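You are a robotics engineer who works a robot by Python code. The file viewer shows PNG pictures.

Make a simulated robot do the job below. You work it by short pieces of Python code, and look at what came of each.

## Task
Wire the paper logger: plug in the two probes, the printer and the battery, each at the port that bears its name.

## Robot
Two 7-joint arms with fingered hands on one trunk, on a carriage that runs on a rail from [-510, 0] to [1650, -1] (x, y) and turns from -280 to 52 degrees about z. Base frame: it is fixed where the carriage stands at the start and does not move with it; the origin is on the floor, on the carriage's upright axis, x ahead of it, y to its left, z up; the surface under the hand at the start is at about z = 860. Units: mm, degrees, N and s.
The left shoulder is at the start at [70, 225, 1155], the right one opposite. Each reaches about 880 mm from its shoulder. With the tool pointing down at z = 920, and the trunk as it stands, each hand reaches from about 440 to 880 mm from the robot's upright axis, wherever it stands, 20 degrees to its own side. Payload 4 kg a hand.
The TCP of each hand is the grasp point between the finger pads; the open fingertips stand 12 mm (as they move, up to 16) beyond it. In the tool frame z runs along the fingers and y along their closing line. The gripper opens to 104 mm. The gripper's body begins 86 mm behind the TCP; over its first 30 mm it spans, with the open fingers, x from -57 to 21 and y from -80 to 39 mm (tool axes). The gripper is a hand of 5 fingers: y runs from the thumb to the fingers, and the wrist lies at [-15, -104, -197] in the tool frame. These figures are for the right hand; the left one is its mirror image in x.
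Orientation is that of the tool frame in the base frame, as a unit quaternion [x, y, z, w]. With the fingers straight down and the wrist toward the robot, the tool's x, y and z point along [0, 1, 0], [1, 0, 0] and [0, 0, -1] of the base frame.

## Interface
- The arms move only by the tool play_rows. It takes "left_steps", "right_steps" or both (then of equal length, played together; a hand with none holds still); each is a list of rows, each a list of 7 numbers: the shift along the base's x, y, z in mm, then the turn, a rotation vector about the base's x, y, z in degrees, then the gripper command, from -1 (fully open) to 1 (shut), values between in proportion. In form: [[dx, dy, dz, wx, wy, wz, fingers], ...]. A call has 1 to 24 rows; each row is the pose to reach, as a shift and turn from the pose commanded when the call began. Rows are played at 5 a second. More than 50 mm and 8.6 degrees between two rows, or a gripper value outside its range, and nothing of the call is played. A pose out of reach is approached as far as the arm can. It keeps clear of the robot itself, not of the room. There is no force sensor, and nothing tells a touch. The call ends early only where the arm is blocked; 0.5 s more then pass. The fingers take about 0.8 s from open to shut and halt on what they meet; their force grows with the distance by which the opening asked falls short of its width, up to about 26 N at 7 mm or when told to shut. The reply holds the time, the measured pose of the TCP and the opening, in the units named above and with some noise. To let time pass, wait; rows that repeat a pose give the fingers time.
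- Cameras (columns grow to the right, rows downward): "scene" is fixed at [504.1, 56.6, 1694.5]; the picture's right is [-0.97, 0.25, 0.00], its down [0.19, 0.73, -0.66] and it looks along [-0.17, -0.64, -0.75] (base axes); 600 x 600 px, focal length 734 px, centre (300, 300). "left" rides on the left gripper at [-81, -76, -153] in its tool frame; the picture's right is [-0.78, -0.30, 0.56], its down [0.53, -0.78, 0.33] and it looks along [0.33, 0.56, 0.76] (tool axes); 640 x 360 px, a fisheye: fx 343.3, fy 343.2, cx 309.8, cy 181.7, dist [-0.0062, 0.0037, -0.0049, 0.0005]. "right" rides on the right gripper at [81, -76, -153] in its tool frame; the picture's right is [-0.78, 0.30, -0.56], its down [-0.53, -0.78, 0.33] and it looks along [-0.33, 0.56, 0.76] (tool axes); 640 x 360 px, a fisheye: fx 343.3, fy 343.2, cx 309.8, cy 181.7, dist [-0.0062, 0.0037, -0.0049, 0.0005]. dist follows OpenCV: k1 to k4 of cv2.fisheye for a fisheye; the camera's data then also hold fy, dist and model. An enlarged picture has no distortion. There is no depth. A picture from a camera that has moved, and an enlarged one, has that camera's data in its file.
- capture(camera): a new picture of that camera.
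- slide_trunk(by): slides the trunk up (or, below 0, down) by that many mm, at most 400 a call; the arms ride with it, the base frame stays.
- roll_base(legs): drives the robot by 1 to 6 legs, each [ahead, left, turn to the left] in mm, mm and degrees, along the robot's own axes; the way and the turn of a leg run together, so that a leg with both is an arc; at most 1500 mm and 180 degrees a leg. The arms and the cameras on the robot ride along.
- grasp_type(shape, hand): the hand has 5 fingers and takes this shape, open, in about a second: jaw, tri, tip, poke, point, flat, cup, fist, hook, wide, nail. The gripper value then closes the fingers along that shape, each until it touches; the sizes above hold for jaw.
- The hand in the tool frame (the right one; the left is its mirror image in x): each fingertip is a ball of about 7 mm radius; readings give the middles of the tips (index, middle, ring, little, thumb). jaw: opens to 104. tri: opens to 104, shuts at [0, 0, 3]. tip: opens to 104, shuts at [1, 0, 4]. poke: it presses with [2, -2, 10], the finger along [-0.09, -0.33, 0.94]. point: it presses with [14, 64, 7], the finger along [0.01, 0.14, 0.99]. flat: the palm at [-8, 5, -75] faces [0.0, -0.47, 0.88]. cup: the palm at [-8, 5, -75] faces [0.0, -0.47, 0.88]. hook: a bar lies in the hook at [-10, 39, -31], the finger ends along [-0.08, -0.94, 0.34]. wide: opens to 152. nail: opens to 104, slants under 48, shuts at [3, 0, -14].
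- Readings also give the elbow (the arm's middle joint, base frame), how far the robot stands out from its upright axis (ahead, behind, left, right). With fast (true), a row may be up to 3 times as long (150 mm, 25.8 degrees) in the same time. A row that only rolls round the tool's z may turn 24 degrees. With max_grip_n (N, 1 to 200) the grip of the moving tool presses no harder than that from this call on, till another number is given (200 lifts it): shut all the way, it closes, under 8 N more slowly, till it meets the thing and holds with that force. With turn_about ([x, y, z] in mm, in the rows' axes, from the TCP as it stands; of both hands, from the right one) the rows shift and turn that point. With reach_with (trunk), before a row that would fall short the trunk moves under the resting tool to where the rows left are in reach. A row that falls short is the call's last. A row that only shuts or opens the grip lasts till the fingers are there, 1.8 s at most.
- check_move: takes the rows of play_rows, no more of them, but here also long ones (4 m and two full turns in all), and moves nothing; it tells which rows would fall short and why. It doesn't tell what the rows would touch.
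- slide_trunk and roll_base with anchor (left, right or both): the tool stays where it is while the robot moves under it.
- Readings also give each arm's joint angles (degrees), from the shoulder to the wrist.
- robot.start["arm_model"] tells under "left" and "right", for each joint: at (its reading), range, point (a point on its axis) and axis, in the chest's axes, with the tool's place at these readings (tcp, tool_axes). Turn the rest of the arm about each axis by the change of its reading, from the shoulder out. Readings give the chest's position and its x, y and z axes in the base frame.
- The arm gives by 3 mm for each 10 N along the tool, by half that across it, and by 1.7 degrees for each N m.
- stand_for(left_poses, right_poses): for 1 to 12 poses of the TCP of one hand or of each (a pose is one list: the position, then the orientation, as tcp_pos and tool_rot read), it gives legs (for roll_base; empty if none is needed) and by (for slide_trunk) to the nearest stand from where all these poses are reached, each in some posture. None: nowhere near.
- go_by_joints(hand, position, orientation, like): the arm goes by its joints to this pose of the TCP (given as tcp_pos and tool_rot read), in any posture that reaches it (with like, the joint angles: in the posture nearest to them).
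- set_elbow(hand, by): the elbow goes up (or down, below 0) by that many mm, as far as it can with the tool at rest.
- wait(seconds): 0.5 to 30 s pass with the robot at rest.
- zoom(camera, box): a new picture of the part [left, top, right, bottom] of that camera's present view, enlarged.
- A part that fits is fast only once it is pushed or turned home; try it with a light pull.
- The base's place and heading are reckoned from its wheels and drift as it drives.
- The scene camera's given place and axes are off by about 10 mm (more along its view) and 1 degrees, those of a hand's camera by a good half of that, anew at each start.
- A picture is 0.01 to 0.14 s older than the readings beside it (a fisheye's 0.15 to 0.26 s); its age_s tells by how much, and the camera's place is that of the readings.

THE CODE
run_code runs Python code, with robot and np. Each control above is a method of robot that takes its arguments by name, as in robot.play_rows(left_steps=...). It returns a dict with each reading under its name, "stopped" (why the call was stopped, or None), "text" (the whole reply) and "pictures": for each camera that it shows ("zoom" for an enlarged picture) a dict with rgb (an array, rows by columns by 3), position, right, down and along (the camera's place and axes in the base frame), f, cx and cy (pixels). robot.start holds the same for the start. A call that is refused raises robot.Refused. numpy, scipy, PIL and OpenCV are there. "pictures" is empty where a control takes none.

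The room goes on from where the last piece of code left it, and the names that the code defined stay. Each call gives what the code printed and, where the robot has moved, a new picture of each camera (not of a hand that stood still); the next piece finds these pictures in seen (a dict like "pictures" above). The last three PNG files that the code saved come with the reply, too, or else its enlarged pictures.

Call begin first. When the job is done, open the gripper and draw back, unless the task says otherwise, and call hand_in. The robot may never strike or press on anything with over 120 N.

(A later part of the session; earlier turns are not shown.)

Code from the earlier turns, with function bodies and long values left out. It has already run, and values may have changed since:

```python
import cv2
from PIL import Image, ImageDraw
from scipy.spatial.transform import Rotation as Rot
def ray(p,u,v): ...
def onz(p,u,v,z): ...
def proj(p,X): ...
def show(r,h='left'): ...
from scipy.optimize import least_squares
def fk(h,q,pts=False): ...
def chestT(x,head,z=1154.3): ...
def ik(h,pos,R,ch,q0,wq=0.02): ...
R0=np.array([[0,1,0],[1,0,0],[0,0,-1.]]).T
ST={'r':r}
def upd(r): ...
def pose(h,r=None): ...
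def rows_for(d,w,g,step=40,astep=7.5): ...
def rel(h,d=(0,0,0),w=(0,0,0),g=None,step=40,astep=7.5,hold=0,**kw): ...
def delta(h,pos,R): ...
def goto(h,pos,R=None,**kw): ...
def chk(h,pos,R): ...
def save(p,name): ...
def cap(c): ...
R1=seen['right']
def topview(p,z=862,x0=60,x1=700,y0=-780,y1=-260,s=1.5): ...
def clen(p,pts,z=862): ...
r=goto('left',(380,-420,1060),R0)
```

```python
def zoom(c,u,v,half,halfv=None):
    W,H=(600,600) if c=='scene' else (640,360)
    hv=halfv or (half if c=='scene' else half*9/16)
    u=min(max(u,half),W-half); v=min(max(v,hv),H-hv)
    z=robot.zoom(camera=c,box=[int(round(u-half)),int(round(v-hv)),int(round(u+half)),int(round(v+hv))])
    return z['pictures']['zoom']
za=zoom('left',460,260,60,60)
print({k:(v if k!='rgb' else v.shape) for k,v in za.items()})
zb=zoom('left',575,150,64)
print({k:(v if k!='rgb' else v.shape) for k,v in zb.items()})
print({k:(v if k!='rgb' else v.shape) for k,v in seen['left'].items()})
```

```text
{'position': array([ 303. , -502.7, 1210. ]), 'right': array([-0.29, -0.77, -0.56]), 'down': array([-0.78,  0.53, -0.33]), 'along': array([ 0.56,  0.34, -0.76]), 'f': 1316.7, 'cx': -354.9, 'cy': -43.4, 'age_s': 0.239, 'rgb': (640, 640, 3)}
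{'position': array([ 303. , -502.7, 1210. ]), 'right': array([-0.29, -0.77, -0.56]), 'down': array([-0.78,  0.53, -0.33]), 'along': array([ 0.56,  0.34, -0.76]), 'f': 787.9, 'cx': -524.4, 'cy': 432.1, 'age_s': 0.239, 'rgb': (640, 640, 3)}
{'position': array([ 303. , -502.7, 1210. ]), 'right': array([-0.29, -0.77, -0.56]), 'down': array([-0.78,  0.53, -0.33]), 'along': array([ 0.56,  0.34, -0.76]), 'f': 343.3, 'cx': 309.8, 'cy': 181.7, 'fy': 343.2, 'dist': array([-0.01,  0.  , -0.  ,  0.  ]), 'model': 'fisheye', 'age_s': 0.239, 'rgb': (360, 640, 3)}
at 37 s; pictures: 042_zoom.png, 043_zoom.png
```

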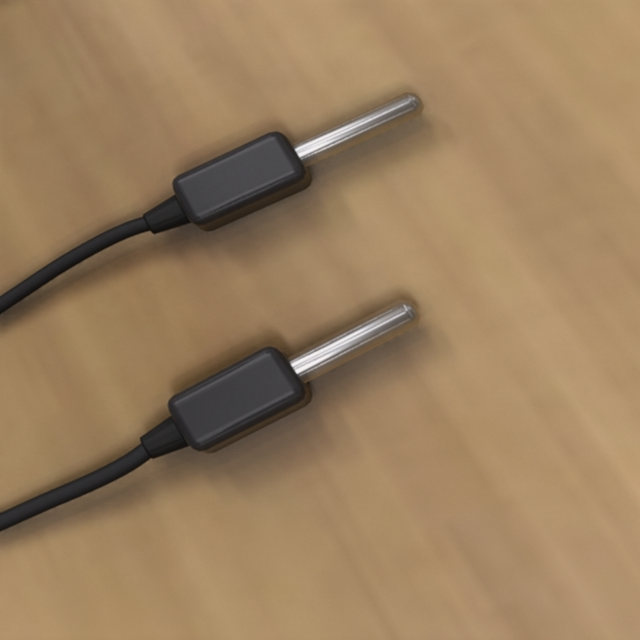

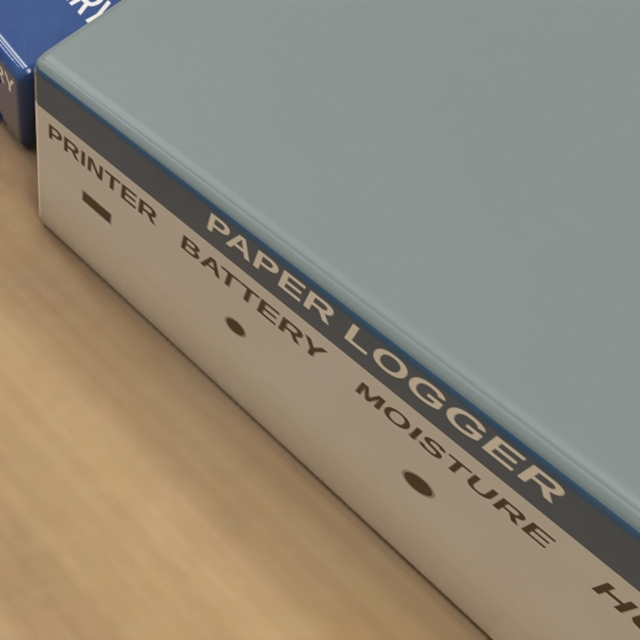

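```python
CAM={'left':dict(p=np.array([-81,-76,-153.]),R=np.array([[-0.7763,-0.2967,0.5563],[0.5354,-0.776,0.3334],[0.3327,0.5567,0.7612]]).T),
     'right':dict(p=np.array([81,-76,-153.]),R=np.array([[-0.7763,0.2967,-0.5563],[-0.5354,-0.776,0.3334],[-0.3327,0.5567,0.7612]]).T)}
def camR(p): return np.array([p['right'],p['down'],p['along']],float).T
for h in ('left','right'):
    p0=robot.start['pictures'][h]; tp,tR=pose(h,robot.start)
    print(h,tR.T@(p0['position']-tp), '\n',(tR.T@camR(p0)).T)
def view_pose(h,R,target,px,dist):
    x=(px[0]-309.8)/343.3;y=(px[1]-181.7)/343.3;th=np.hypot(x,y)
    d=np.array([np.sin(th)*x/th,np.sin(th)*y/th,np.cos(th)])
    dw=R@CAM[h]['R']@d
    c=np.array(target)-dw*dist
    return c-R@CAM[h]['p'],c
def E(ax,ang): return Rot.from_euler(ax,ang,degrees=True).as_matrix()
def chest():
    r=ST['r']; return np.array(r['chest position']),np.array(r['chest axes']).T
print(chest())
FC=np.array([360,-620,912.])
for nm,R in [('p25',E('x',-25)@R0),('p45',E('x',-45)@R0),('y-40',E('z',-40)@R0),('y-80',E('z',-80)@R0),('y-40p25',E('x',-25)@E('z',-40)@R0),('y-80p25',E('x',-25)@E('z',-80)@R0),('y-40r',E('y',25)@E('z',-40)@R0),('y-120',E('z',-120)@R0)]:
    for px in [(470,170),(450,250)]:
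        t,c=view_pose('left',R,FC,px,360)
        q,e,mg,P=ik('left',t,R,chest(),np.array(ST['r']['left_joint angles']))
        print(nm,px,'tcp',np.round(t),'cam',np.round(c),'err %.1f mg %.0f'%(e,mg),np.round(q))
```

```text
left [ -81.2  -75.9 -150.8] 
 [[-0.78 -0.3   0.56]
 [ 0.54 -0.78  0.33]
 [ 0.33  0.56  0.76]]
right [  82.1   -75.18 -153.31] 
 [[-0.78  0.3  -0.56]
 [-0.53 -0.78  0.33]
 [-0.33  0.56  0.76]]
(array([  -1.3,   -0. , 1155.9]), array([[ 0.1 ,  0.99, -0.  ],
       [-0.99,  0.1 , -0.  ],
       [-0.  ,  0.  ,  1.  ]]))
p25 (470, 170) tcp [ 296. -449. 1028.] cam [ 220. -457. 1201.] err 0.0 mg 11 [ 123.   45. -118.  131. -105.  104.   -9.]
p25 (450, 250) tcp [ 352. -495. 1069.] cam [ 276. -504. 1242.] err 0.0 mg 9 [ 120.   53. -110.  120. -111.  106.  -28.]
p45 (470, 170) tcp [ 296. -419.  963.] cam [ 220. -368. 1128.] err 5.8 mg 0 [ 114.   40. -132.  144. -133.  106.   24.]
p45 (450, 250) tcp [ 352. -449. 1017.] cam [ 276. -398. 1183.] err 0.0 mg 2 [ 100.   64. -104.  142. -141.  109.   -9.]
y-40 (470, 170) tcp [ 379. -498. 1090.] cam [ 269. -511. 1243.] err 0.0 mg 14 [ 116.   59.  -98.  112. -110.  101.  -89.]
y-40 (450, 250) tcp [ 384. -579. 1107.] cam [ 273. -592. 1260.] err 0.0 mg 21 [ 117.   48. -102.   93. -109.   94.  -96.]
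y-80 (470, 170) tcp [ 453. -539. 1090.] cam [ 360. -478. 1243.] err 0.0 mg 25 [ 103.   70.  -84.   98. -103.   76. -147.]
y-80 (450, 250) tcp [ 404. -604. 1107.] cam [ 311. -543. 1260.] err 0.0 mg 29 [ 112.   56.  -96.   87. -100.   73. -143.]
y-40p25 (470, 170) tcp [ 379. -434. 1021.] cam [ 269. -381. 1166.] err 0.0 mg 1 [  75.   79.  -71.  143. -145.   94.  -70.]
y-40p25 (450, 250) tcp [ 384. -500. 1072.] cam [ 273. -448. 1216.] err 0.0 mg 14 [  94.   71.  -82.  130. -137.   92.  -75.]
y-80p25 (470, 170) tcp [ 453. -471. 1039.] cam [ 360. -351. 1152.] err 0.0 mg 17 [  59.   97.  -58.  127. -132.   40. -121.]
y-80p25 (450, 250) tcp [ 404. -523. 1082.] cam [ 311. -403. 1195.] err 0.0 mg 21 [  72.   81.  -59.  123. -130.   58. -124.]
y-40r (470, 170) tcp [ 453. -498. 1065.] cam [ 417. -511. 1250.] err 0.0 mg 27 [  95.   73.  -76.   99.  -98.   88. -106.]
y-40r (450, 250) tcp [ 464. -579. 1079.] cam [ 429. -592. 1264.] err 0.0 mg 31 [ 104.   60.  -88.   78.  -96.   84. -113.]
y-120 (470, 170) tcp [ 484. -618. 1090.] cam [ 452. -511. 1243.] err 84.8 mg 0 [ 120.   62. -113.   87.  -90.   54. -172.]
y-120 (450, 250) tcp [ 404. -636. 1107.] cam [ 372. -530. 1260.] err 61.6 mg 0 [ 109.   55.  -95.   84.  -90.   62. -172.]
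at 37 s; pictures: none, as the robot has not moved
```

```python
np.set_printoptions(precision=4,suppress=True,linewidth=160)
for i in range(5):
    r=upd(robot.wait(seconds=0.5)); c=robot.capture(camera='left'); p=c['pictures']['left']
    tp,tR=pose('left')
    print(r['left_tcp_pos'],r['left_tool_rot'],p['position'],p['along'],p['right'],tR.T@(p['position']-tp))
print(c['text'])
print(c.keys())
```

```text
[380.3, -421.3, 1059.9] [0.706, 0.708, 0.001, -0.002] [ 303.5 -503.  1211.1] [ 0.5539  0.3394 -0.7602] [-0.2947 -0.774  -0.5604] [ -80.84    -77.2439 -151.4359]
[380.2, -421.3, 1059.9] [0.706, 0.708, 0.001, -0.001] [ 303.4 -502.9 1211.2] [ 0.5542  0.3391 -0.7601] [-0.295  -0.7739 -0.5604] [ -80.9541  -77.0299 -151.5299]
[380.2, -421.3, 1059.9] [0.706, 0.708, 0.001, -0.001] [ 303.4 -502.9 1211.2] [ 0.5543  0.3391 -0.7601] [-0.295  -0.7739 -0.5604] [ -80.9541  -77.0299 -151.5299]
[380.2, -421.3, 1059.9] [0.706, 0.708, 0.001, -0.001] [ 303.4 -502.9 1211.2] [ 0.5543  0.3391 -0.7601] [-0.295  -0.7739 -0.5604] [ -80.9541  -77.0299 -151.5299]
[380.2, -421.3, 1059.9] [0.706, 0.708, 0.001, -0.001] [ 303.4 -502.9 1211.2] [ 0.5542  0.3391 -0.7601] [-0.295  -0.7739 -0.5604] [ -80.9541  -77.0299 -151.5299]
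taken
dict_keys(['stopped', 'text', 'taken', 'pictures'])
at 40 s; pictures: scene
```

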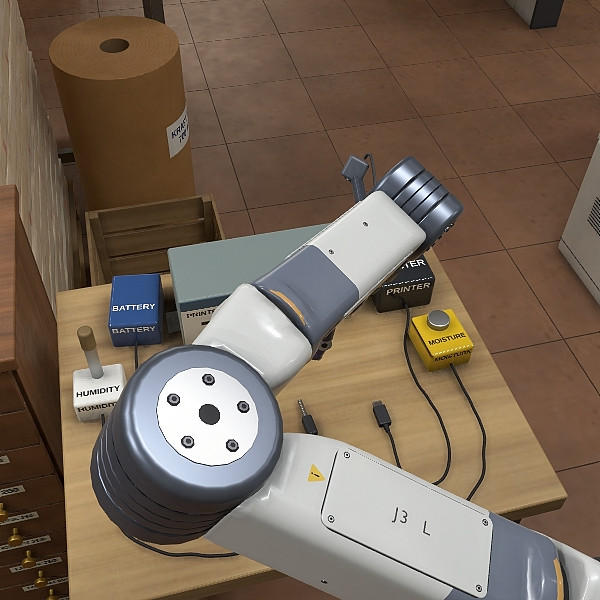

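```python
np.set_printoptions(precision=2,suppress=True,linewidth=160)
PORT={'prn':np.array([450,-625,910.]),'bat':np.array([388,-625,910.]),'moi':np.array([325,-625,910.]),'hum':np.array([262,-625,910.])}
TIP={'hum_t':np.array([387,-527,866.]),'moi_t':np.array([345,-500,866.]),'bat_t':np.array([480,-478,866.]),'prn_t':np.array([246,-470,866.])}
VIEWS=[]
def grab(h,pts,half=55):
    upd(robot.wait(seconds=1.0))
    full=cap(h); v=dict(h=h,full=full,z={},r=ST['r'])
    for n,X in pts.items():
        u,w=proj(full,X)
        if 15<u<625 and 12<w<348: v['z'][n]=zoom(h,u,w,half,half)
    VIEWS.append(v); return v
grab('left',{**PORT,**TIP})
plan=[(E('x',-25)@R0,(296,-449,1028)),(E('x',-25)@R0,(352,-495,1069)),(E('x',-25)@E('z',-40)@R0,(384,-500,1072)),(E('x',-25)@E('z',-80)@R0,(453,-471,1039)),(E('x',-25)@E('z',-80)@R0,(404,-523,1082)),(E('z',-80)@R0,(453,-520,1060)),(E('y',25)@E('z',-40)@R0,(453,-470,1045)),(E('z',-40)@R0,(379,-470,1050)),(R0,(330,-420,1010))]
for R,t in plan:
    r=goto('left',t,R); show(r)
    if r['stopped']: break
    v=grab('left',{**PORT,**TIP}); print(list(v['z']))
ims=[np.asarray(v['full']['rgb']) for v in VIEWS]
while len(ims)%2: ims.append(ims[0]*0)
Image.fromarray(np.vstack([np.hstack(ims[i:i+2]) for i in range(0,len(ims),2)]).astype(np.uint8)).save('views.png')
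```

```text
t 41.8 stop None left [294.8, -448.7, 1028.0] [0.69, 0.69, -0.154, 0.153] open 36.5 q [126.5, 43.0, -121.1, 130.9, -103.9, 101.2, -7.4] elbow [471.0, -239.6, 1303.7]
['prn', 'bat', 'moi', 'hum', 'hum_t', 'moi_t', 'bat_t', 'prn_t']
t 43.9 stop None left [354.3, -494.8, 1070.6] [0.688, 0.692, -0.153, 0.155] open 36.5 q [131.1, 49.6, -122.9, 120.6, -106.5, 98.5, -24.8] elbow [499.2, -203.3, 1304.1]
['prn', 'bat', 'moi', 'hum', 'hum_t', 'moi_t', 'bat_t']
t 46.6 stop None left [383.9, -499.5, 1070.3] [0.887, 0.41, -0.089, 0.195] open 36.5 q [130.9, 67.7, -123.5, 130.0, -131.8, 83.0, -65.8] elbow [552.0, -132.0, 1242.2]
['prn', 'bat', 'moi', 'hum', 'hum_t', 'bat_t']
t 49.3 stop None left [453.6, -469.6, 1038.8] [0.972, 0.083, -0.02, 0.217] open 36.5 q [130.4, 97.9, -123.8, 127.6, -129.3, 47.6, -130.0] elbow [568.4, 2.4, 1128.1]
['prn', 'bat', 'moi', 'hum', 'hum_t', 'moi_t']
t 51.6 stop None left [402.3, -523.1, 1083.9] [0.972, 0.087, -0.018, 0.217] open 36.5 q [130.0, 80.6, -121.2, 123.7, -129.8, 52.0, -115.9] elbow [567.1, -75.7, 1190.8]
['prn', 'bat', 'moi', 'hum']
t 53.9 stop None left [454.6, -520.1, 1060.3] [0.996, 0.088, -0.003, 0.0] open 36.5 q [129.9, 71.7, -120.5, 103.2, -97.9, 64.2, -143.0] elbow [559.7, -113.0, 1226.2]
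['prn', 'bat', 'moi', 'hum', 'hum_t', 'moi_t', 'bat_t', 'prn_t']
t 56.7 stop None left [452.2, -469.2, 1044.9] [0.885, 0.411, -0.195, -0.094] open 36.5 q [131.9, 77.0, -121.1, 105.3, -91.1, 77.9, -103.9] elbow [564.6, -89.9, 1209.0]
['prn', 'bat', 'moi', 'hum', 'hum_t', 'moi_t', 'bat_t', 'prn_t']
t 59.2 stop None left [380.0, -469.0, 1048.2] [0.907, 0.421, -0.001, 0.004] open 36.5 q [132.1, 60.0, -123.7, 120.6, -108.1, 89.3, -80.3] elbow [533.8, -159.2, 1274.8]
['prn', 'bat', 'moi', 'hum', 'hum_t', 'moi_t', 'bat_t', 'prn_t']
t 61.7 stop None left [330.6, -422.4, 1011.4] [0.707, 0.707, 0.001, 0.001] open 36.5 q [126.7, 44.9, -124.0, 120.1, -89.7, 104.6, -31.0] elbow [479.9, -229.7, 1297.4]
['prn', 'bat', 'moi', 'hum_t', 'moi_t', 'bat_t', 'prn_t']
at 63 s; pictures: scene, left, views.png
```

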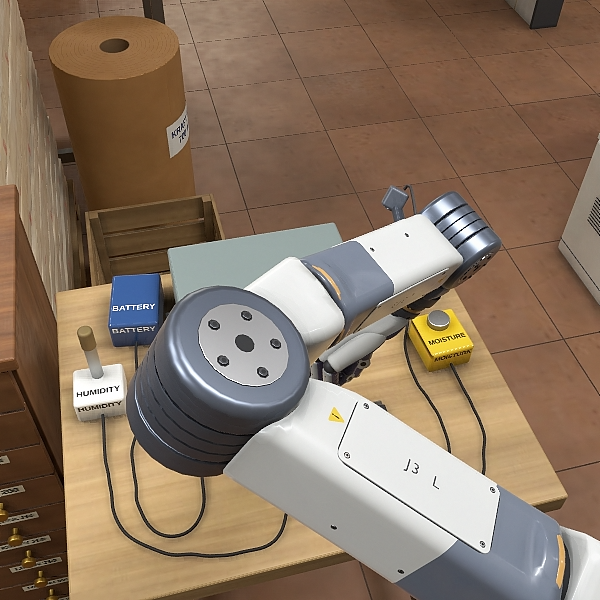

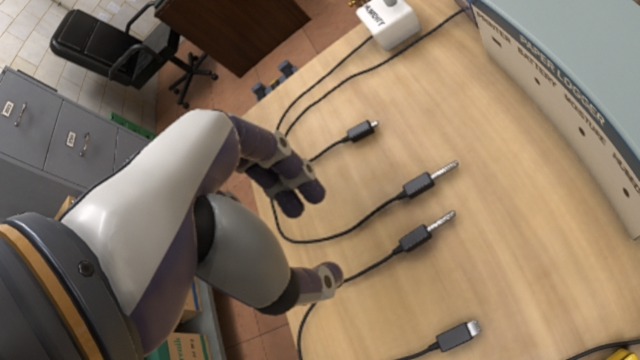

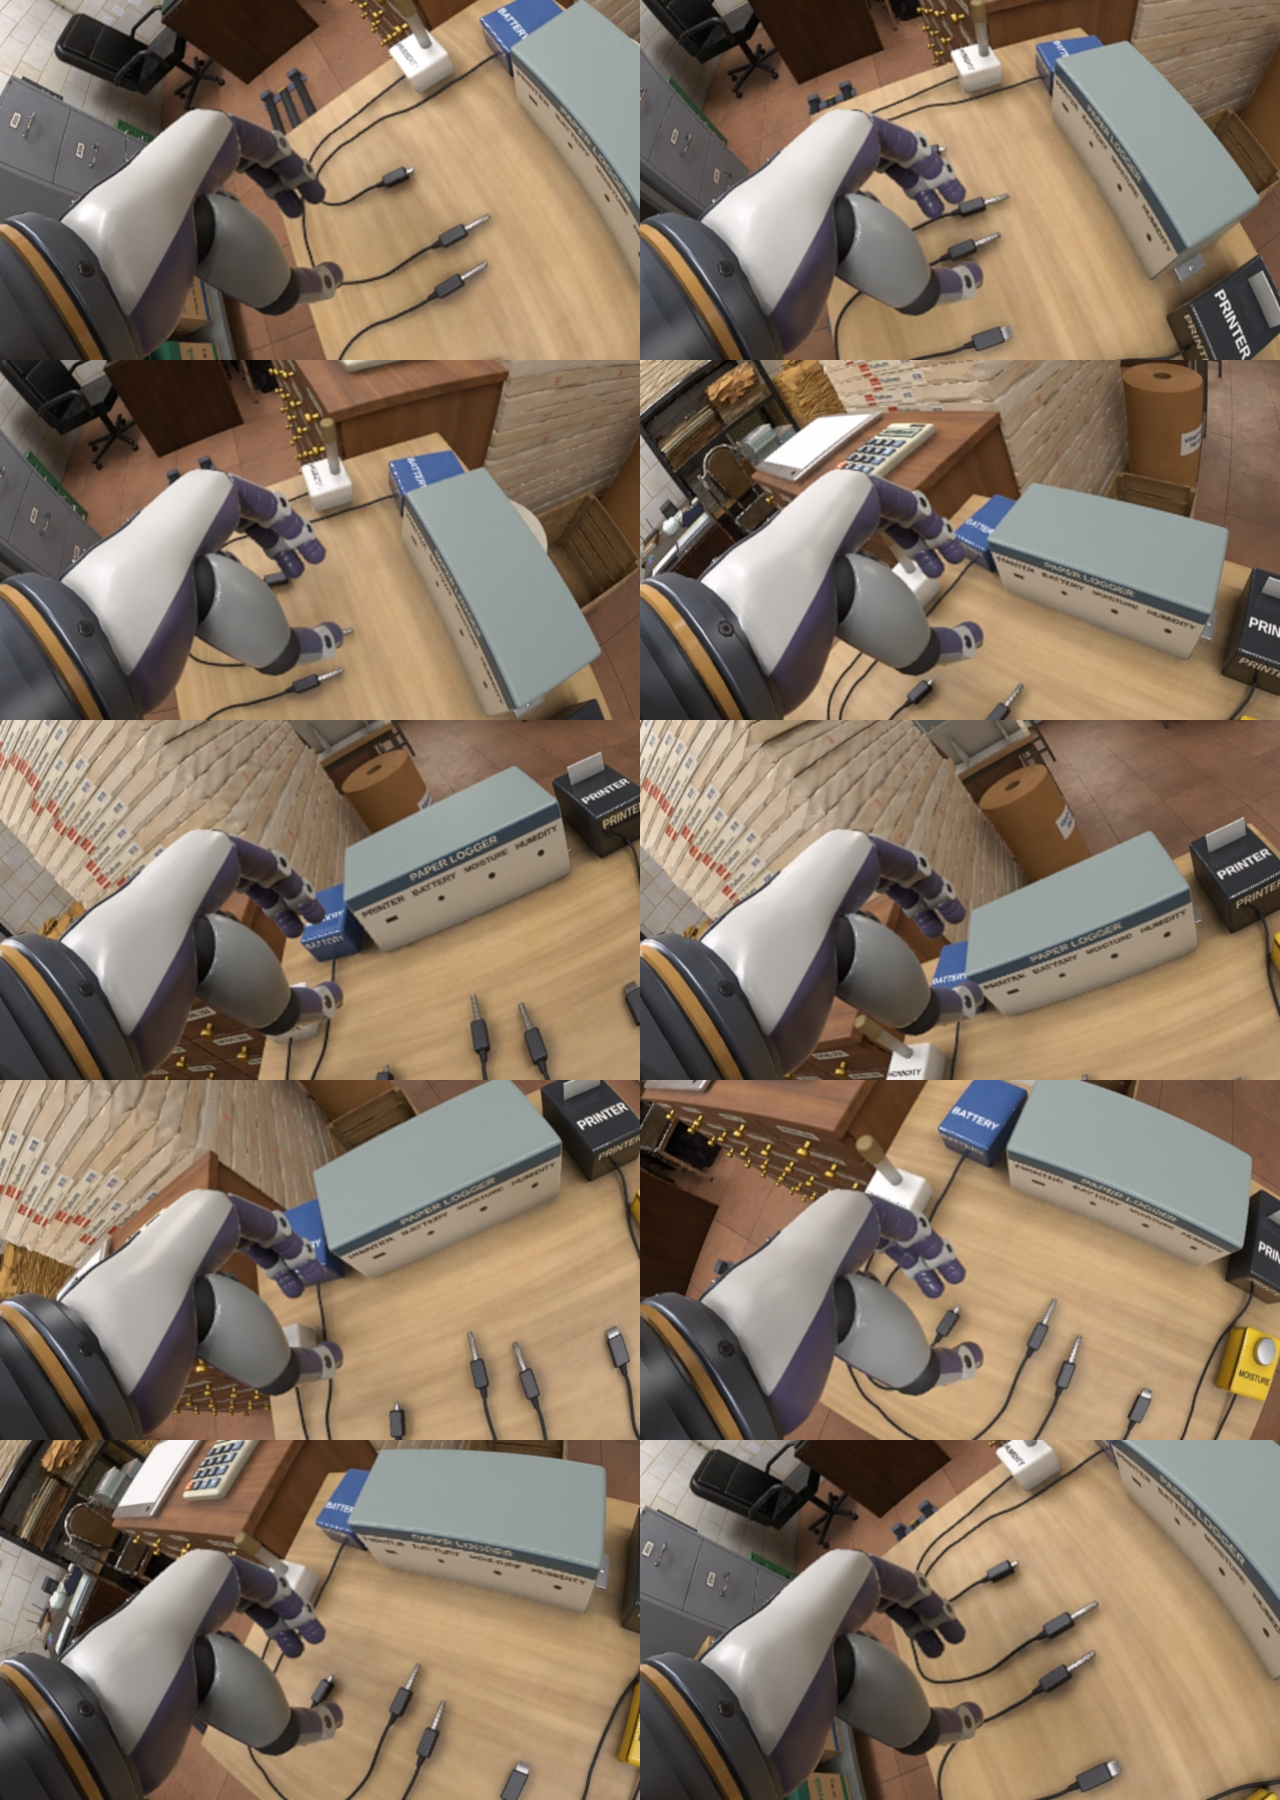

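```python
def tri(rays):
    A=np.zeros((3,3));b=np.zeros(3)
    for o,d in rays:
        M=np.eye(3)-np.outer(d,d);A+=M;b+=M@o
    X=np.linalg.solve(A,b)
    return X,[float(np.linalg.norm(np.cross(X-o,d))) for o,d in rays]
man={4:[(391,199),(441,178),(492,155),(541,133)],1:[(432,113),(456,144),(480,187),(510,237)],7:[(399,103),(453,123),(504,145),(554,168)],9:[(497,43),(538,81),(582,131),(627,192)]}
for i,n in enumerate(PORT):
    X,e=tri([ray(VIEWS[k]['full'],*man[k][i]) for k in man]); print(n,X,np.round(e,1)); PORT[n]=X
def projN(p,P):
    P=P-np.array(p['position']); c0,c1,c2=P@p['right'],P@p['down'],P@p['along']
    if p.get('model')=='fisheye':
        rr=np.hypot(c0,c1); th=np.arctan2(rr,c2); k=p['dist']; td=th*(1+k[0]*th**2+k[1]*th**4+k[2]*th**6+k[3]*th**8)
        return p['cx']+p['f']*td*c0/rr, p['cy']+p['fy']*td*c1/rr
    return p['cx']+p['f']*c0/c2, p['cy']+p['f']*c1/c2
def rect(p,C,ex,ey,hw,hh,s):
    a=(np.arange(int(2*hw*s))+0.5)/s-hw; b=(np.arange(int(2*hh*s))+0.5)/s-hh
    A,B=np.meshgrid(a,b); P=np.array(C)+A[...,None]*np.array(ex)+B[...,None]*np.array(ey)
    U,V=projN(p,P)
    return cv2.remap(np.asarray(p['rgb']).astype(np.uint8),(U-0.5).astype(np.float32),(V-0.5).astype(np.float32),cv2.INTER_LINEAR),P
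def find_port(p,C,hw=16,s=5):
    im,P=rect(p,C,(-1,0,0),(0,0,-1),hw,hw,s)
    g=im.astype(float).mean(-1); bg=np.median(g[g>5]) if (g>5).any() else 0
    m=((g<bg*0.62)&(g>2)).astype(np.uint8)
    n,lab,st,ce=cv2.connectedComponentsWithStats(m)
    best=None
    for k in range(1,n):
        x,y,w,h,ar=st[k]
        if x==0 or y==0 or x+w>=m.shape[1] or y+h>=m.shape[0]: continue
        if ar/s**2<20 or ar/(w*h)<0.6: continue
        if best is None or ar>st[best][4]: best=k
    if best is None: return None,im,None
    X=P[lab==best].mean(0); 
    cv2.circle(im,tuple(int(v) for v in ce[best]),2,(255,0,0),-1)
    return proj(p,X),im,st[best][2:4]/s
OBS=[];tiles=[]
for k,v in enumerate(VIEWS):
    row=[]
    for n in PORT:
        if n in v['z']:
            uv,im,sz=find_port(v['z'][n],PORT[n])
            if uv is not None: OBS.append((k,n,v['z'][n],uv)); print(k,n,sz,end='; ')
        else: im=np.zeros((160,160,3),np.uint8)
        row.append(im)
    tiles.append(np.vstack(row)); print()
Image.fromarray(np.hstack(tiles)).save('tiles.png')
```

```text
prn [ 447.7  -622.21  909.72] [4.3 6.7 2.1 5.3]
bat [ 390.57 -620.7   912.94] [1.6 3.6 1.9 4. ]
moi [ 333.65 -618.17  914.1 ] [2.8 0.8 3.1 2.8]
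hum [ 275.39 -617.58  914.15] [1.5 0.8 1.9 2.4]
0 moi [7.6 7.6]; 
1 prn [13.2  5.8]; 1 bat [6.8 6.6]; 1 moi [7.4 7.4]; 1 hum [7.4 7.6]; 
2 prn [13.  6.]; 2 bat [6.4 6.4]; 2 moi [7.2 7.2]; 2 hum [7.2 7. ]; 
3 prn [12.8  6. ]; 3 bat [6.6 6.6]; 3 moi [7.4 7.2]; 3 hum [7.4 7.2]; 
4 prn [13.  6.]; 4 bat [6.8 6.6]; 4 moi [7.6 7.6]; 4 hum [7.6 7.4]; 
5 prn [13.  6.]; 5 bat [6.6 6.6]; 5 moi [7.4 7.4]; 5 hum [7.4 7.4]; 
6 prn [13.  6.]; 6 bat [6.6 6.8]; 6 moi [7.4 7.4]; 6 hum [7.4 7.2]; 
7 prn [13.  6.]; 7 bat [6.4 6.6]; 7 moi [7.4 7.2]; 7 hum [7.6 7. ]; 
8 prn [13.   5.8]; 8 bat [6.4 6.6]; 8 moi [7.4 7.4]; 8 hum [7.2 7.2]; 
9 bat [6.8 6.6]; 9 moi [7.6 7.6];
at 63 s; pictures: tiles.png
```

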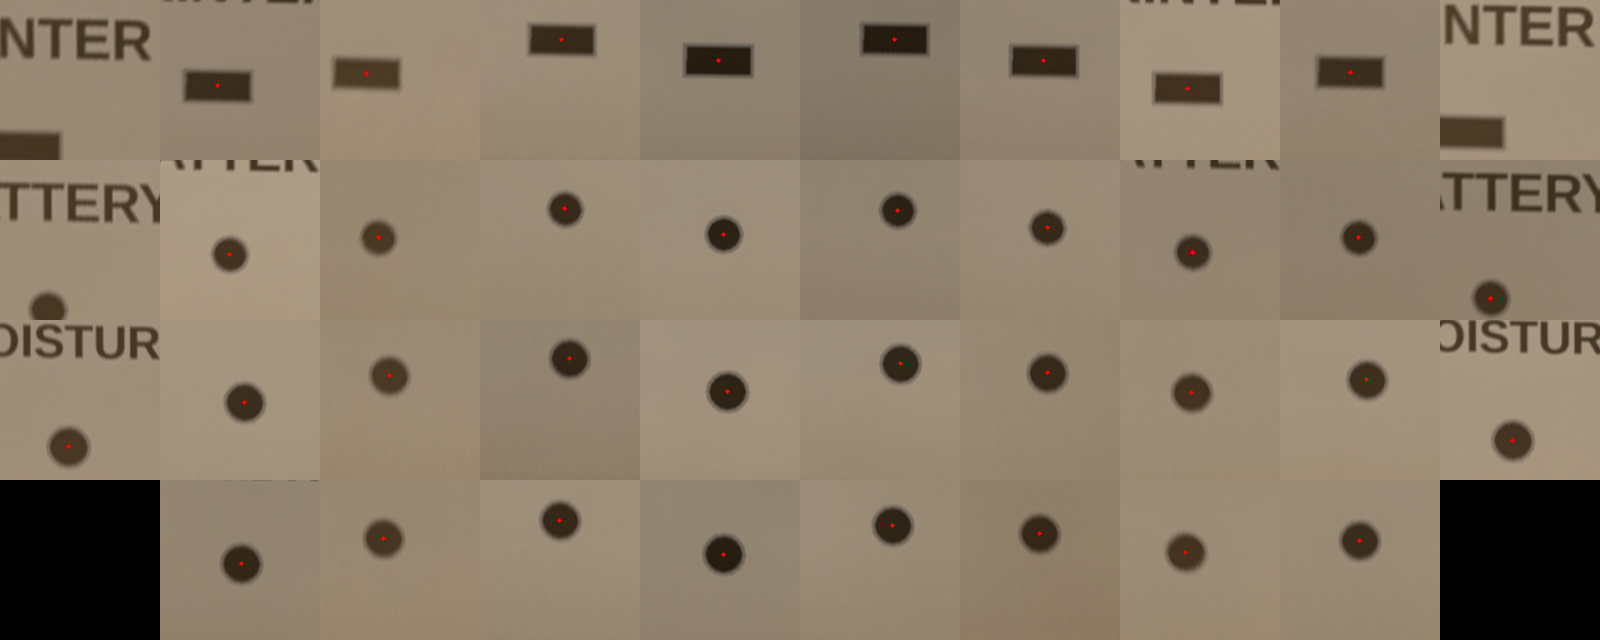

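```python
COR={'left':np.zeros(6),'right':np.zeros(6),'scene':np.zeros(6)}
def fix(p,c):
    if isinstance(c,str): c=COR[c]
    R=camR(p); U,_,Vt=np.linalg.svd(R); R=U@Vt
    q=dict(p); q['position']=np.array(p['position'])+R@c[:3]
    R2=R@Rot.from_rotvec(np.radians(c[3:6])).as_matrix()
    q['right'],q['down'],q['along']=R2[:,0],R2[:,1],R2[:,2]; return q
def resid(p,uv,X):
    o,d=ray(p,*uv); v=X-o; e=v-d*(v@d)
    a=np.cross(d,p['down']);a/=np.linalg.norm(a);b=np.cross(d,a)
    return np.array([e@a,e@b])
def bundle(OBS,PTS,cams=('left',),pv=None,sig=0.12):
    names=list(PTS); ks=sorted({o[0] for o in OBS}); nc=len(cams)
    x0=np.r_[np.concatenate([COR[c] for c in cams]),np.concatenate([PTS[n] for n in names]),np.zeros(6*len(ks) if pv else 0)]
    n0=6*nc+3*len(names)
    def f(x):
        out=[]
        for k,n,p,uv in OBS:
            c=x[6*cams.index(VIEWS[k]['h']):][:6].copy()
            if pv: c=c+x[n0+6*ks.index(k):][:6]
            out.append(resid(fix(p,c),uv,x[6*nc+3*names.index(n):][:3])/sig)
        out=list(np.concatenate(out))
        for i in range(nc): out+=list(x[6*i:6*i+3]/7)+list(x[6*i+3:6*i+6]/0.7)
        if pv: out+=list((x[n0:].reshape(-1,6)/np.array([pv[0]]*3+[pv[1]]*3)).ravel())
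        return np.array(out)
    s=least_squares(f,x0); x=s.x
    sd=np.sqrt(np.diag(np.linalg.inv(s.jac.T@s.jac)))
    res=s.fun[:2*len(OBS)].reshape(-1,2)*sig
    return {c:x[6*i:6*i+6] for i,c in enumerate(cams)},{n:x[6*nc+3*i:][:3] for i,n in enumerate(names)},res,sd[:n0],(x[n0:].reshape(-1,6) if pv else None)
c,P,res,sd,_=bundle(OBS,PORT)
print(c,P,'rms',np.sqrt((res**2).mean())); 
for k in range(10): print(k,[ (o[1],list(np.round(e,2))) for o,e in zip(OBS,res.tolist()) if o[0]==k].__repr__().replace('np.float64',''))
c2,P2,res2,sd2,pv2=bundle(OBS,PORT,pv=(0.5,0.12))
print(c2,P2,'rms',np.sqrt((res2**2).mean()),sd2,pv2,sep='\n')
```

```text
{'left': array([ -0.74,   2.03, -12.31,  -0.38,  -0.43,  -0.22])} {'prn': array([ 450.41, -620.76,  909.12]), 'bat': array([ 390.18, -620.72,  908.94]), 'moi': array([ 329.85, -620.58,  909.12]), 'hum': array([ 269.73, -620.47,  908.9 ])} rms 0.3533264103911476
0 [('moi', [(0.01), (0.71)])]
1 [('prn', [(0.26), (0.47)]), ('bat', [(0.15), (0.12)]), ('moi', [(0.17), (0.02)]), ('hum', [(0.24), (-0.07)])]
2 [('prn', [(-0.33), (-0.45)]), ('bat', [(-0.34), (-0.46)]), ('moi', [(-0.3), (-0.51)]), ('hum', [(-0.26), (-0.34)])]
3 [('prn', [(0.61), (0.18)]), ('bat', [(0.42), (0.1)]), ('moi', [(0.37), (0.1)]), ('hum', [(0.4), (0.07)])]
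4 [('prn', [(-0.47), (0.05)]), ('bat', [(-0.3), (0.13)]), ('moi', [(-0.31), (0.2)]), ('hum', [(-0.13), (0.33)])]
5 [('prn', [(0.1), (0.19)]), ('bat', [(0.19), (0.14)]), ('moi', [(0.25), (0.15)]), ('hum', [(0.43), (0.09)])]
6 [('prn', [(0.08), (-0.22)]), ('bat', [(0.16), (-0.23)]), ('moi', [(0.12), (-0.28)]), ('hum', [(0.28), (-0.26)])]
7 [('prn', [(0.07), (0.49)]), ('bat', [(-0.02), (0.52)]), ('moi', [(-0.2), (0.46)]), ('hum', [(-0.14), (0.56)])]
8 [('prn', [(-0.48), (-0.5)]), ('bat', [(-0.56), (-0.6)]), ('moi', [(-0.59), (-0.83)]), ('hum', [(-0.42), (-0.79)])]
9 [('bat', [(0.29), (0.33)]), ('moi', [(0.29), (0.12)])]
{'left': array([ -0.59,   3.48, -11.76,  -0.23,  -0.43,  -0.46])}
{'prn': array([ 450.24, -620.37,  909.24]), 'bat': array([ 390.13, -620.34,  909.31]), 'moi': array([ 330.02, -620.43,  909.42]), 'hum': array([ 269.94, -620.38,  909.3 ])}
rms
0.023336915435129685
[1.34 0.95 1.47 0.19 0.19 0.2  0.8  0.86 1.52 0.59 0.77 1.43 0.56 0.76 1.4  0.69 0.84 1.41]
[[ 0.04 -0.22 -0.03  0.05  0.02 -0.06]
 [-0.13  0.04 -0.14  0.04 -0.02  0.03]
 [ 0.01  0.16  0.09 -0.06  0.01  0.04]
 [-0.26 -0.03 -0.29 -0.01 -0.09 -0.01]
 [ 0.19 -0.05  0.17 -0.02  0.04 -0.08]
 [-0.07  0.05  0.21 -0.01 -0.05 -0.  ]
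 [ 0.13  0.06  0.25 -0.02  0.    0.03]
 [-0.06 -0.09 -0.26  0.04  0.04 -0.01]
 [ 0.21  0.24 -0.05 -0.04  0.06  0.08]
 [-0.07 -0.14 -0.    0.02 -0.02 -0.04]]
at 63 s; pictures: none, as the robot has not moved
```

```python
COR['left']=c2['left']; PORT.update(P2)
for k,v in enumerate(VIEWS): v['c']=c2['left']+pv2[k]
def gridded(p,C,ex,ey,hw,hh,s,step=10,label=None):
    im,P=rect(p,C,ex,ey,hw,hh,s); I=Image.fromarray(im); D=ImageDraw.Draw(I,'RGBA')
    ex=np.array(ex,float);ey=np.array(ey,float);a0=np.dot(C,ex);b0=np.dot(C,ey)
    sa=np.sign(ex[np.argmax(abs(ex))]);sb=np.sign(ey[np.argmax(abs(ey))])
    for a in np.arange(np.ceil((a0-hw)/step)*step,a0+hw,step):
        x=(a-a0+hw)*s; D.line([(x,0),(x,2*hh*s)],fill=(0,255,255,70)); D.text((x+2,2),'%d'%(a*sa),fill=(255,255,0,255))
    for b in np.arange(np.ceil((b0-hh)/step)*step,b0+hh,step):
        y=(b-b0+hh)*s; D.line([(0,y),(2*hw*s,y)],fill=(0,255,255,70)); D.text((2,y+1),'%d'%(b*sb),fill=(255,255,0,255))
    if label: D.text((40,2*hh*s-14),label,fill=(255,255,255,255))
    return np.asarray(I)
t=[]
for k in (0,9,4,6,7):
    v=VIEWS[k]; t.append(gridded(fix(v['z']['moi_t'],v['c']),(347,-475,866),(-1,0,0),(0,1,0),20,42,8,label=str(k)))
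Image.fromarray(np.hstack(t)).save('moi.png')
t=[]
for k in (0,9,4,6,7):
    v=VIEWS[k]; t.append(gridded(fix(v['z']['hum_t'],v['c']),(390,-500,866),(-1,0,0),(0,1,0),20,42,8,label=str(k)))
Image.fromarray(np.hstack(t)).save('hum.png')
t=[]
for k,n,C in ((9,'prn_t',(250,-452,864)),(7,'prn_t',(250,-452,864)),(8,'prn_t',(250,-452,864)),(9,'bat_t',(485,-460,866)),(6,'bat_t',(485,-460,866))):
    v=VIEWS[k]; t.append(gridded(fix(v['z'][n],v['c']),C,(-1,0,0),(0,1,0),20,35,8,label=str(k)))
Image.fromarray(np.hstack(t)).save('oth.png')
```

```text
at 63 s; pictures: moi.png, hum.png, oth.png
```

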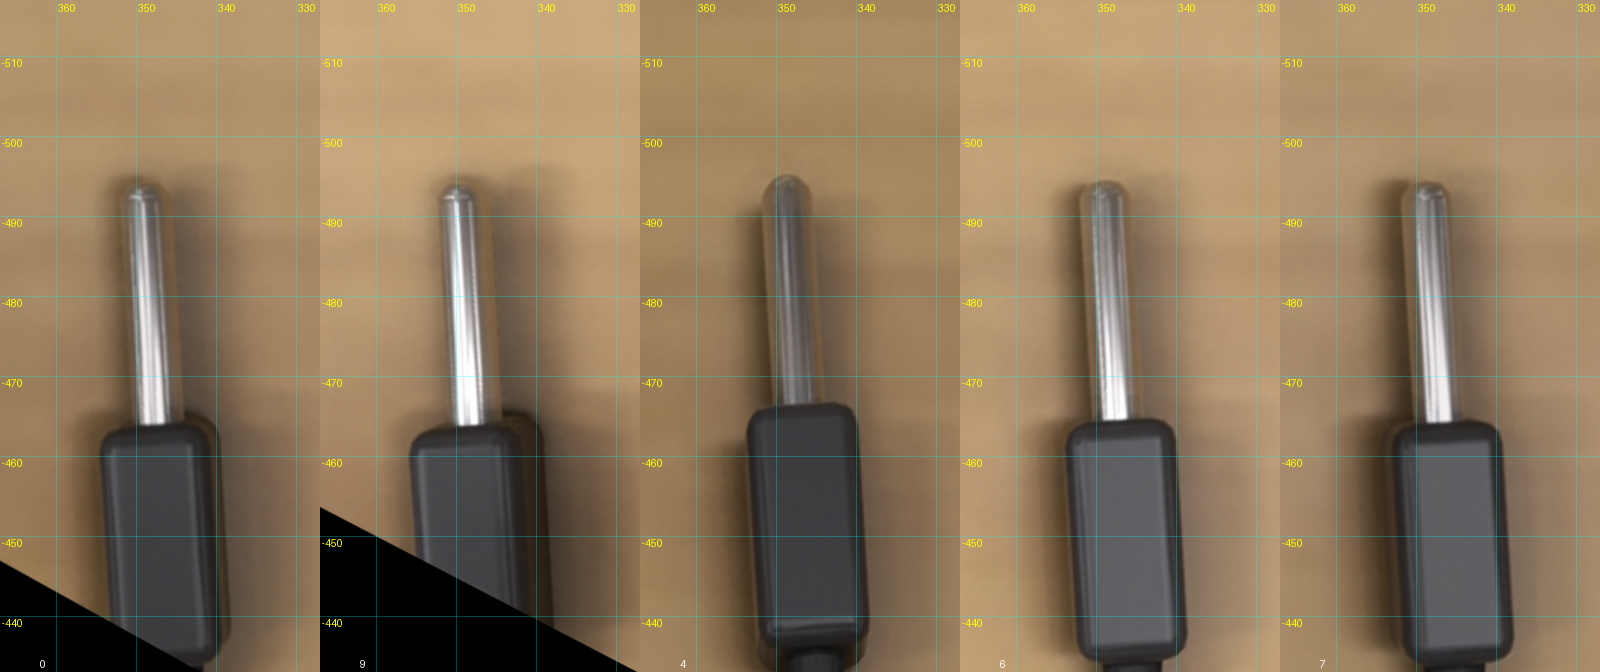

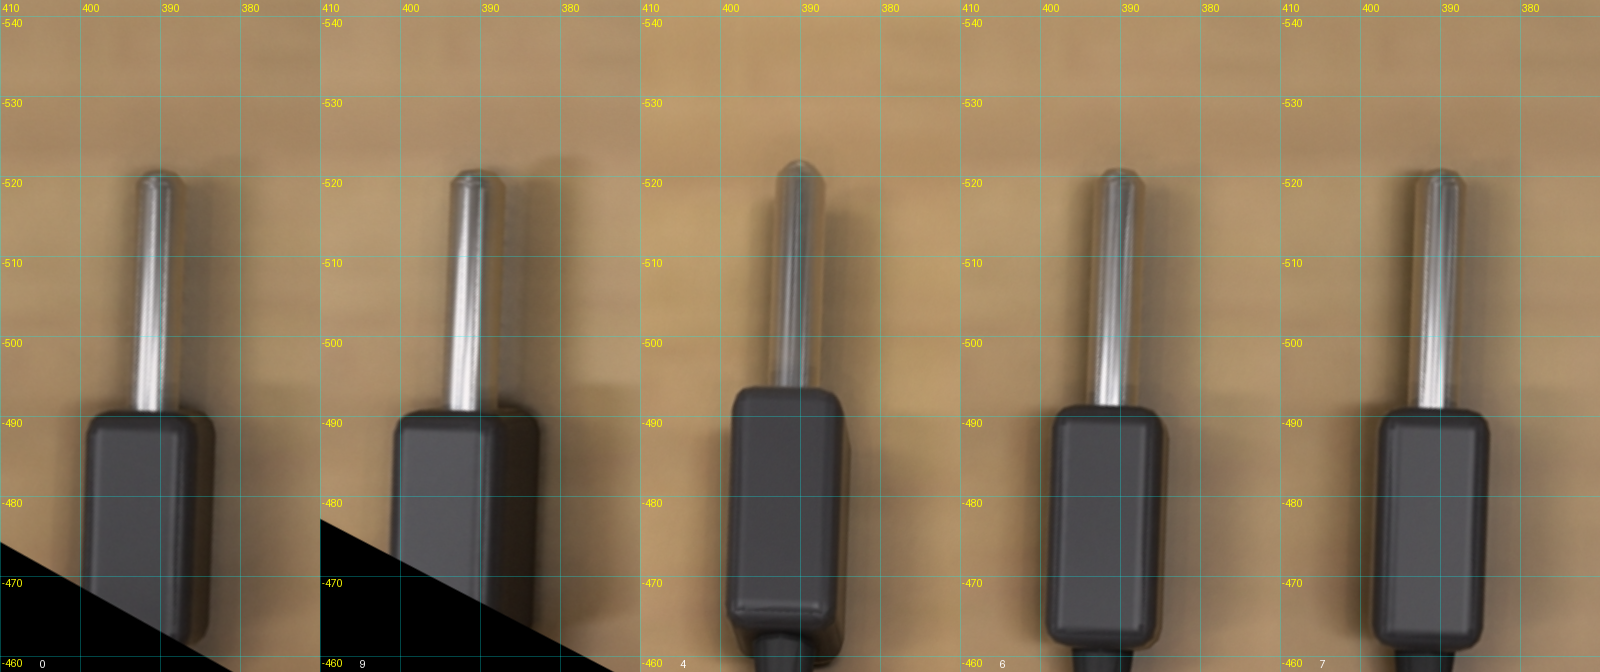

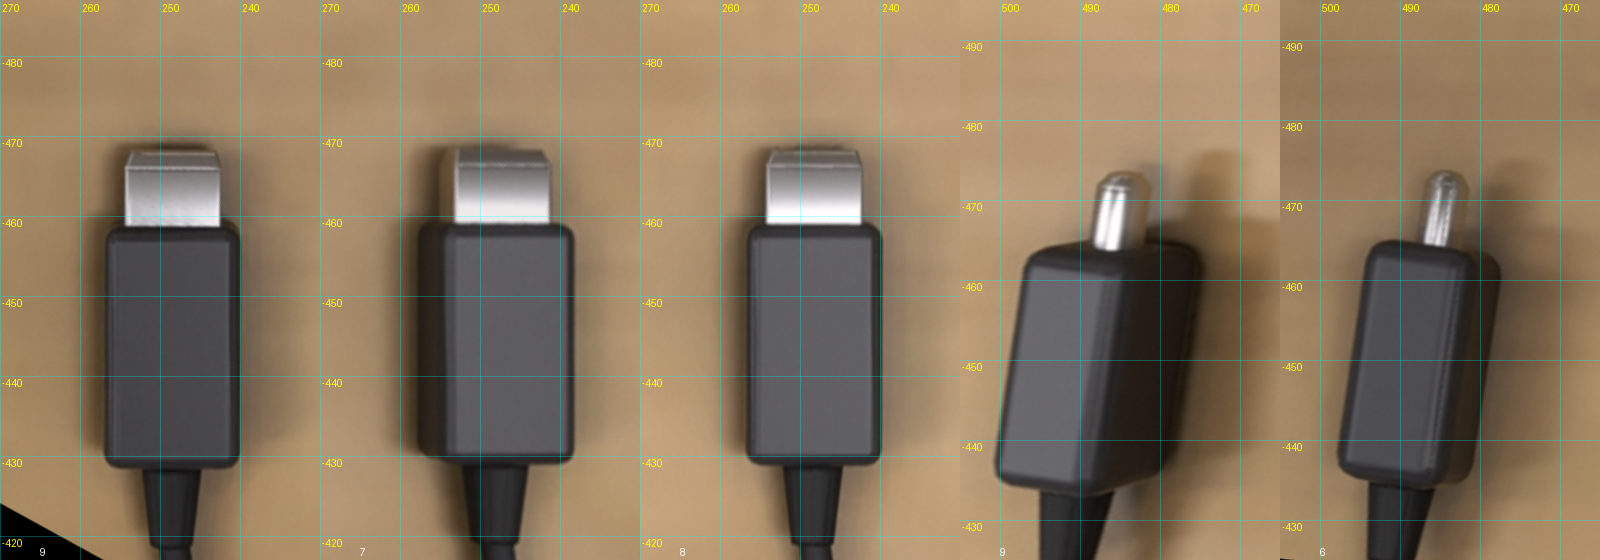

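```python
TZ=859.4
def segd(a,b,c,d):
    t=np.linspace(0,1,12)[:,None]; A=a+(b-a)*t; C=c+(d-c)*t
    return np.linalg.norm(A[:,None]-C[None],axis=-1).min()
def caps(h,pos,R,P):
    s=1 if h=='right' else -1
    T=lambda x,y,z: pos+R@np.array([s*x,y,z])
    return [(T(-15,0,-45),T(-15,-15,-100),52),(T(-15,-15,-100),P[5],55),(P[5],P[5]+1e-3,75),(T(81,-76,-153),T(20,-80,-160),25),(P[5],P[3],55),(P[3],P[1],70)]
def left_caps(t):
    q,e,mg,P=ik('left',t,R0,chest(),np.array([126.7,44.9,-124,120,-90,104,-31.]))
    return caps('left',np.array(t,float),R0,P)
def look_R(h,cam,target,px,roll):
    x=(px[0]-309.8)/343.3;y=(px[1]-181.7)/343.3;th=np.hypot(x,y)
    dt=CAM[h]['R']@np.array([np.sin(th)*x/th,np.sin(th)*y/th,np.cos(th)]); dt/=np.linalg.norm(dt)
    dw=np.array(target,float)-cam; dw/=np.linalg.norm(dw)
    def fr(d,up):
        a=np.cross(d,up);a/=np.linalg.norm(a);return np.array([d,a,np.cross(d,a)]).T
    R=Rot.from_rotvec(dw*np.radians(roll)).as_matrix()@fr(dw,[0,0,1.])@fr(dt,-CAM[h]['R'][:,1]).T
    return cam-R@CAM[h]['p'],R
def evalpose(pos,R,LC,q0):
    q,e,mg,P=ik('right',pos,R,chest(),q0)
    C=caps('right',pos,R,P)
    dl=min(segd(a,b,c,d)-r1-r2 for a,b,r1 in C for c,d,r2 in LC)
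    dz=min(min(a[2],b[2])-r1 for a,b,r1 in C[:5])-TZ
    dt=min(segd(a,b,np.array([0,0,500.]),np.array([0,0,1300.]))-r1-130 for a,b,r1 in C[:5])
    return q,e,mg,dl,dz,dt,P
import time
qR=np.array(ST['r']['right_joint angles'])
for nm,off in [('A',(-320,170,100)),('B',(-60,330,110))]:
    tgt=PORT['moi']; LC=left_caps(tgt+np.array([0,50,0]))
    for roll in range(-180,180,30):
        pos,R=look_R('right',tgt+np.array(off,float),tgt,(170,160),roll)
        best=None
        for q0 in (qR,np.array([30,20,30,90,0,0,0.]),np.array([30,30,30,90,-90,40,-60.])):
            o=evalpose(pos,R,LC,q0)
            if best is None or (o[1]>1,-o[2])<(best[1]>1,-best[2]): best=o
        q,e,mg,dl,dz,dt,P=best
        print(nm,roll,np.round(pos),'err %.0f mg %.0f left %.0f table %.0f trunk %.0f'%(e,mg,dl,dz,dt),np.round(q),np.round(P[3]))
```

```text
A -180 [ 198. -467. 1009.] err 0 mg 19 left 42 table 14 trunk 160 [  45.   17.  -60.  120. -145.   56.   54.] [-271. -341.  929.]
A -150 [ 190. -500. 1039.] err 0 mg 27 left -3 table 50 trunk 198 [  52.   19.  -59.  117. -135.   48.   81.] [-284. -367.  964.]
A -120 [ 172. -540. 1049.] err 0 mg 33 left -30 table 125 trunk 242 [ 86.  30. -93. 111.  31. -17. -29.] [-338. -410. 1133.]
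A -90 [ 149. -576. 1036.] err 0 mg 38 left -18 table 125 trunk 281 [ 75.  33. -82. 106.  45. -13. -23.] [-353. -396. 1083.]
A -60 [ 127. -599. 1004.] err 0 mg 43 left 23 table 70 trunk 294 [ 54.  30. -59. 101.  62. -20. -28.] [-343. -359.  985.]
A -30 [ 112. -603.  962.] err 0 mg 44 left 68 table 70 trunk 296 [ 53.  33. -65. 100.  42. -12.  20.] [-361. -350.  985.]
A 0 [ 107. -586.  921.] err 0 mg 44 left 107 table 6 trunk 262 [ 38.  29. -52. 100.  38. -19.  40.] [-345. -304.  921.]
A 30 [ 116. -553.  891.] err 0 mg 40 left 133 table -38 trunk 217 [ 26.  24. -45. 104.  29. -27.  67.] [-324. -256.  877.]
A 60 [ 134. -513.  881.] err 0 mg 35 left 144 table -69 trunk 164 [ 17.  17. -41. 109.  23. -37.  92.] [-294. -211.  845.]
A 90 [ 157. -477.  893.] err 0 mg 29 left 140 table -87 trunk 115 [ 11.  10. -39. 115.  19. -49. 117.] [-256. -177.  828.]
A 120 [ 179. -454.  925.] err 0 mg 25 left 119 table -92 trunk 78 [  9.   3. -39. 119.  19. -61. 142.] [-212. -163.  822.]
A 150 [ 194. -450.  967.] err 0 mg 8 left 85 table -8 trunk 140 [  39.   18.  -64.  121. -156.   56.   28.] [-284. -316.  907.]
B -180 [ 374. -448. 1011.] err 50 mg 0 left -6 table 103 trunk 150 [ 72. -23. -90.  84.   9. -85. -59.] [ -36. -366. 1063.]
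B -150 [ 343. -464. 1040.] err 25 mg 0 left -25 table 135 trunk 159 [ 81. -23. -90.  84.  12. -87. -26.] [ -35. -376. 1105.]
B -120 [ 301. -475. 1050.] err 0 mg 1 left -27 table 135 trunk 155 [ 75. -22. -85.  87.  -0. -94.  -4.] [ -42. -374. 1075.]
B -90 [ 258. -478. 1037.] err 0 mg 5 left -25 table 49 trunk 126 [ 52. -18. -73.  98. -27. -92.   5.] [ -69. -332.  963.]
B -60 [ 225. -474. 1006.] err 0 mg 8 left 3 table -14 trunk 92 [ 37. -15. -69. 104. -43. -88.  27.] [ -91. -281.  900.]
B -30 [ 213. -462.  965.] err 0 mg 9 left 42 table -56 trunk 44 [ 23. -14. -66. 105. -57. -83.  55.] [-102. -214.  858.]
B 0 [ 223. -447.  924.] err 0 mg 8 left 85 table -69 trunk 7 [ 15. -15. -67. 100. -65. -83.  89.] [-100. -175.  846.]
B 30 [ 254. -431.  894.] err 0 mg 3 left 94 table -65 trunk -23 [ 11. -20. -68.  90. -68. -84. 124.] [ -76. -148.  850.]
B 60 [ 296. -420.  884.] err 0 mg 0 left 94 table -28 trunk 45 [  30.  -23.  -83.   78.  -43. -101.  168.] [ -50. -231.  892.]
B 90 [ 340. -417.  897.] err 336 mg 0 left 90 table -23 trunk 164 [-66. 147.  44. 133. 164.  33.  79.] [-361. -383. 1261.]
B 120 [ 372. -421.  928.] err 52 mg 0 left 60 table 7 trunk 102 [  49.  -23.  -90.   81.  -13.  -92. -125.] [ -42. -304.  953.]
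B 150 [ 384. -433.  970.] err 60 mg 0 left 26 table 53 trunk 130 [ 60. -23. -90.  83.  -1. -87. -92.] [ -38. -340. 1003.]
at 63 s; pictures: none, as the robot has not moved
```

```python
r=upd(robot.grasp_type(shape='fist',hand='right')); print(r['right_fingertips'])
tgt=PORT['moi']; LC=left_caps(PORT['hum']+np.array([0,50,0]))
posA,RA=look_R('right',tgt+np.array([-380,170,130.]),tgt,(170,160),-35)
q,e,mg,dl,dz,dt,P=evalpose(posA,RA,LC,np.array([53,33,-65,100,42,-12,20.])); print(posA,q,e,mg,dl,dz,dt)
pre=posA+np.array([-170,0,90])
q,e,mg,dl,dz,dt,P=evalpose(pre,RA,LC,q); print(pre,q,e,mg,dl,dz,dt,P[3])
r=upd(robot.go_by_joints(hand='right',position=[float(x) for x in pre],orientation=[float(x) for x in Rot.from_matrix(RA).as_quat()],like=[float(x) for x in q])); show(r,'right')
```

```text
[[5.6, -4.7, -56.6], [-9.3, -7.1, -54.5], [-24.2, -10.8, -56.6], [-38.3, -9.7, -60.0], [21.4, 21.1, -19.9]]
[  62.15 -595.74  994.04] [ 48.61  37.71 -51.96 103.36  80.49 -22.83 -22.59] 0.003126875926583738 40.63838295862722 37.89888819710197 65.9603294238965 299.208246035551
[-107.85 -595.74 1084.04] [ 37.72  47.88 -17.87 105.49 104.28 -48.17 -38.55] 0.01753144082172897 38.5061743752091 184.00731796134744 68.59315211796195 340.29688343912017 [-446.69 -275.18  982.99]
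t 67.3 stop None right [-107.2, -595.1, 1084.8] [0.77, 0.499, 0.191, 0.348] open 0.0 q [58.3, 64.7, -52.2, 105.6, 132.5, -29.0, -54.8] elbow [-500.1, -268.2, 1085.6]
at 67 s; pictures: scene, right
```

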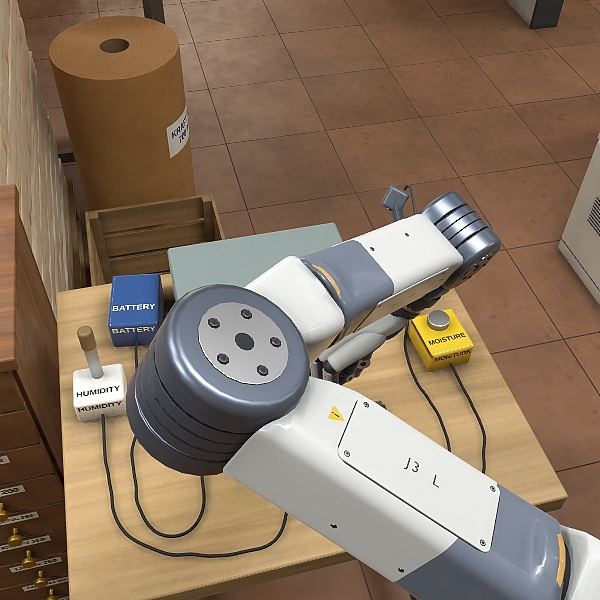

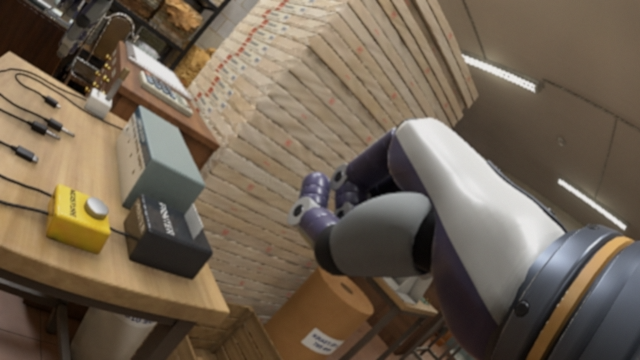

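```python
def cur_caps(h):
    r=ST['r']; cp,cR=chest(); P=[cR@p+cp for p in fk(h,np.array(r[h+'_joint angles']),True)[2]]
    return caps(h,*pose(h),P)
LC=cur_caps('left'); q=np.array(ST['r']['right_joint angles'])
planR=[]
for off,px,roll in [((-380,170,130),(170,160),-35),((-400,230,170),(200,100),-75),((-330,260,190),(120,240),-40),((-260,320,150),(170,160),-30),((-380,240,200),(220,140),0),((-380,170,130),(170,160),-35)]:
    pos,R=look_R('right',tgt+np.array(off,float),tgt,px,roll)
    q,e,mg,dl,dz,dt,P=evalpose(pos,R,LC,q); planR.append((pos,R))
    print(np.round(pos),'err %.0f mg %.0f left %.0f table %.0f trunk %.0f'%(e,mg,dl,dz,dt),np.round(q),np.round(P[3]))
```

```text
[  62. -596.  994.] err 0 mg 41 left 203 table 61 trunk 299 [ 47.  37. -50. 103.  80. -24. -23.] [-385. -327.  976.]
[  30. -550. 1059.] err 0 mg 21 left 142 table 129 trunk 242 [ 61.  44. -55. 123.  53. -44. -17.] [-416. -345. 1044.]
[  83. -530. 1084.] err 0 mg 18 left 106 table 53 trunk 206 [ 46.  35. -49. 126.  19. -36.  33.] [-375. -328.  968.]
[ 101. -477.  999.] err 0 mg 11 left 109 table -15 trunk 114 [ 35.  22. -56. 133.  -7. -66.  47.] [-309. -297.  899.]
[  39. -494.  987.] err 0 mg 19 left 189 table 46 trunk 230 [ 38.  43. -43. 125.  50. -44.  46.] [-417. -286.  960.]
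[  62. -596.  994.] err 0 mg 41 left 203 table 44 trunk 299 [ 44.  34. -45. 103.  79. -28. -25.] [-374. -321.  958.]
at 67 s; pictures: none, as the robot has not moved
```

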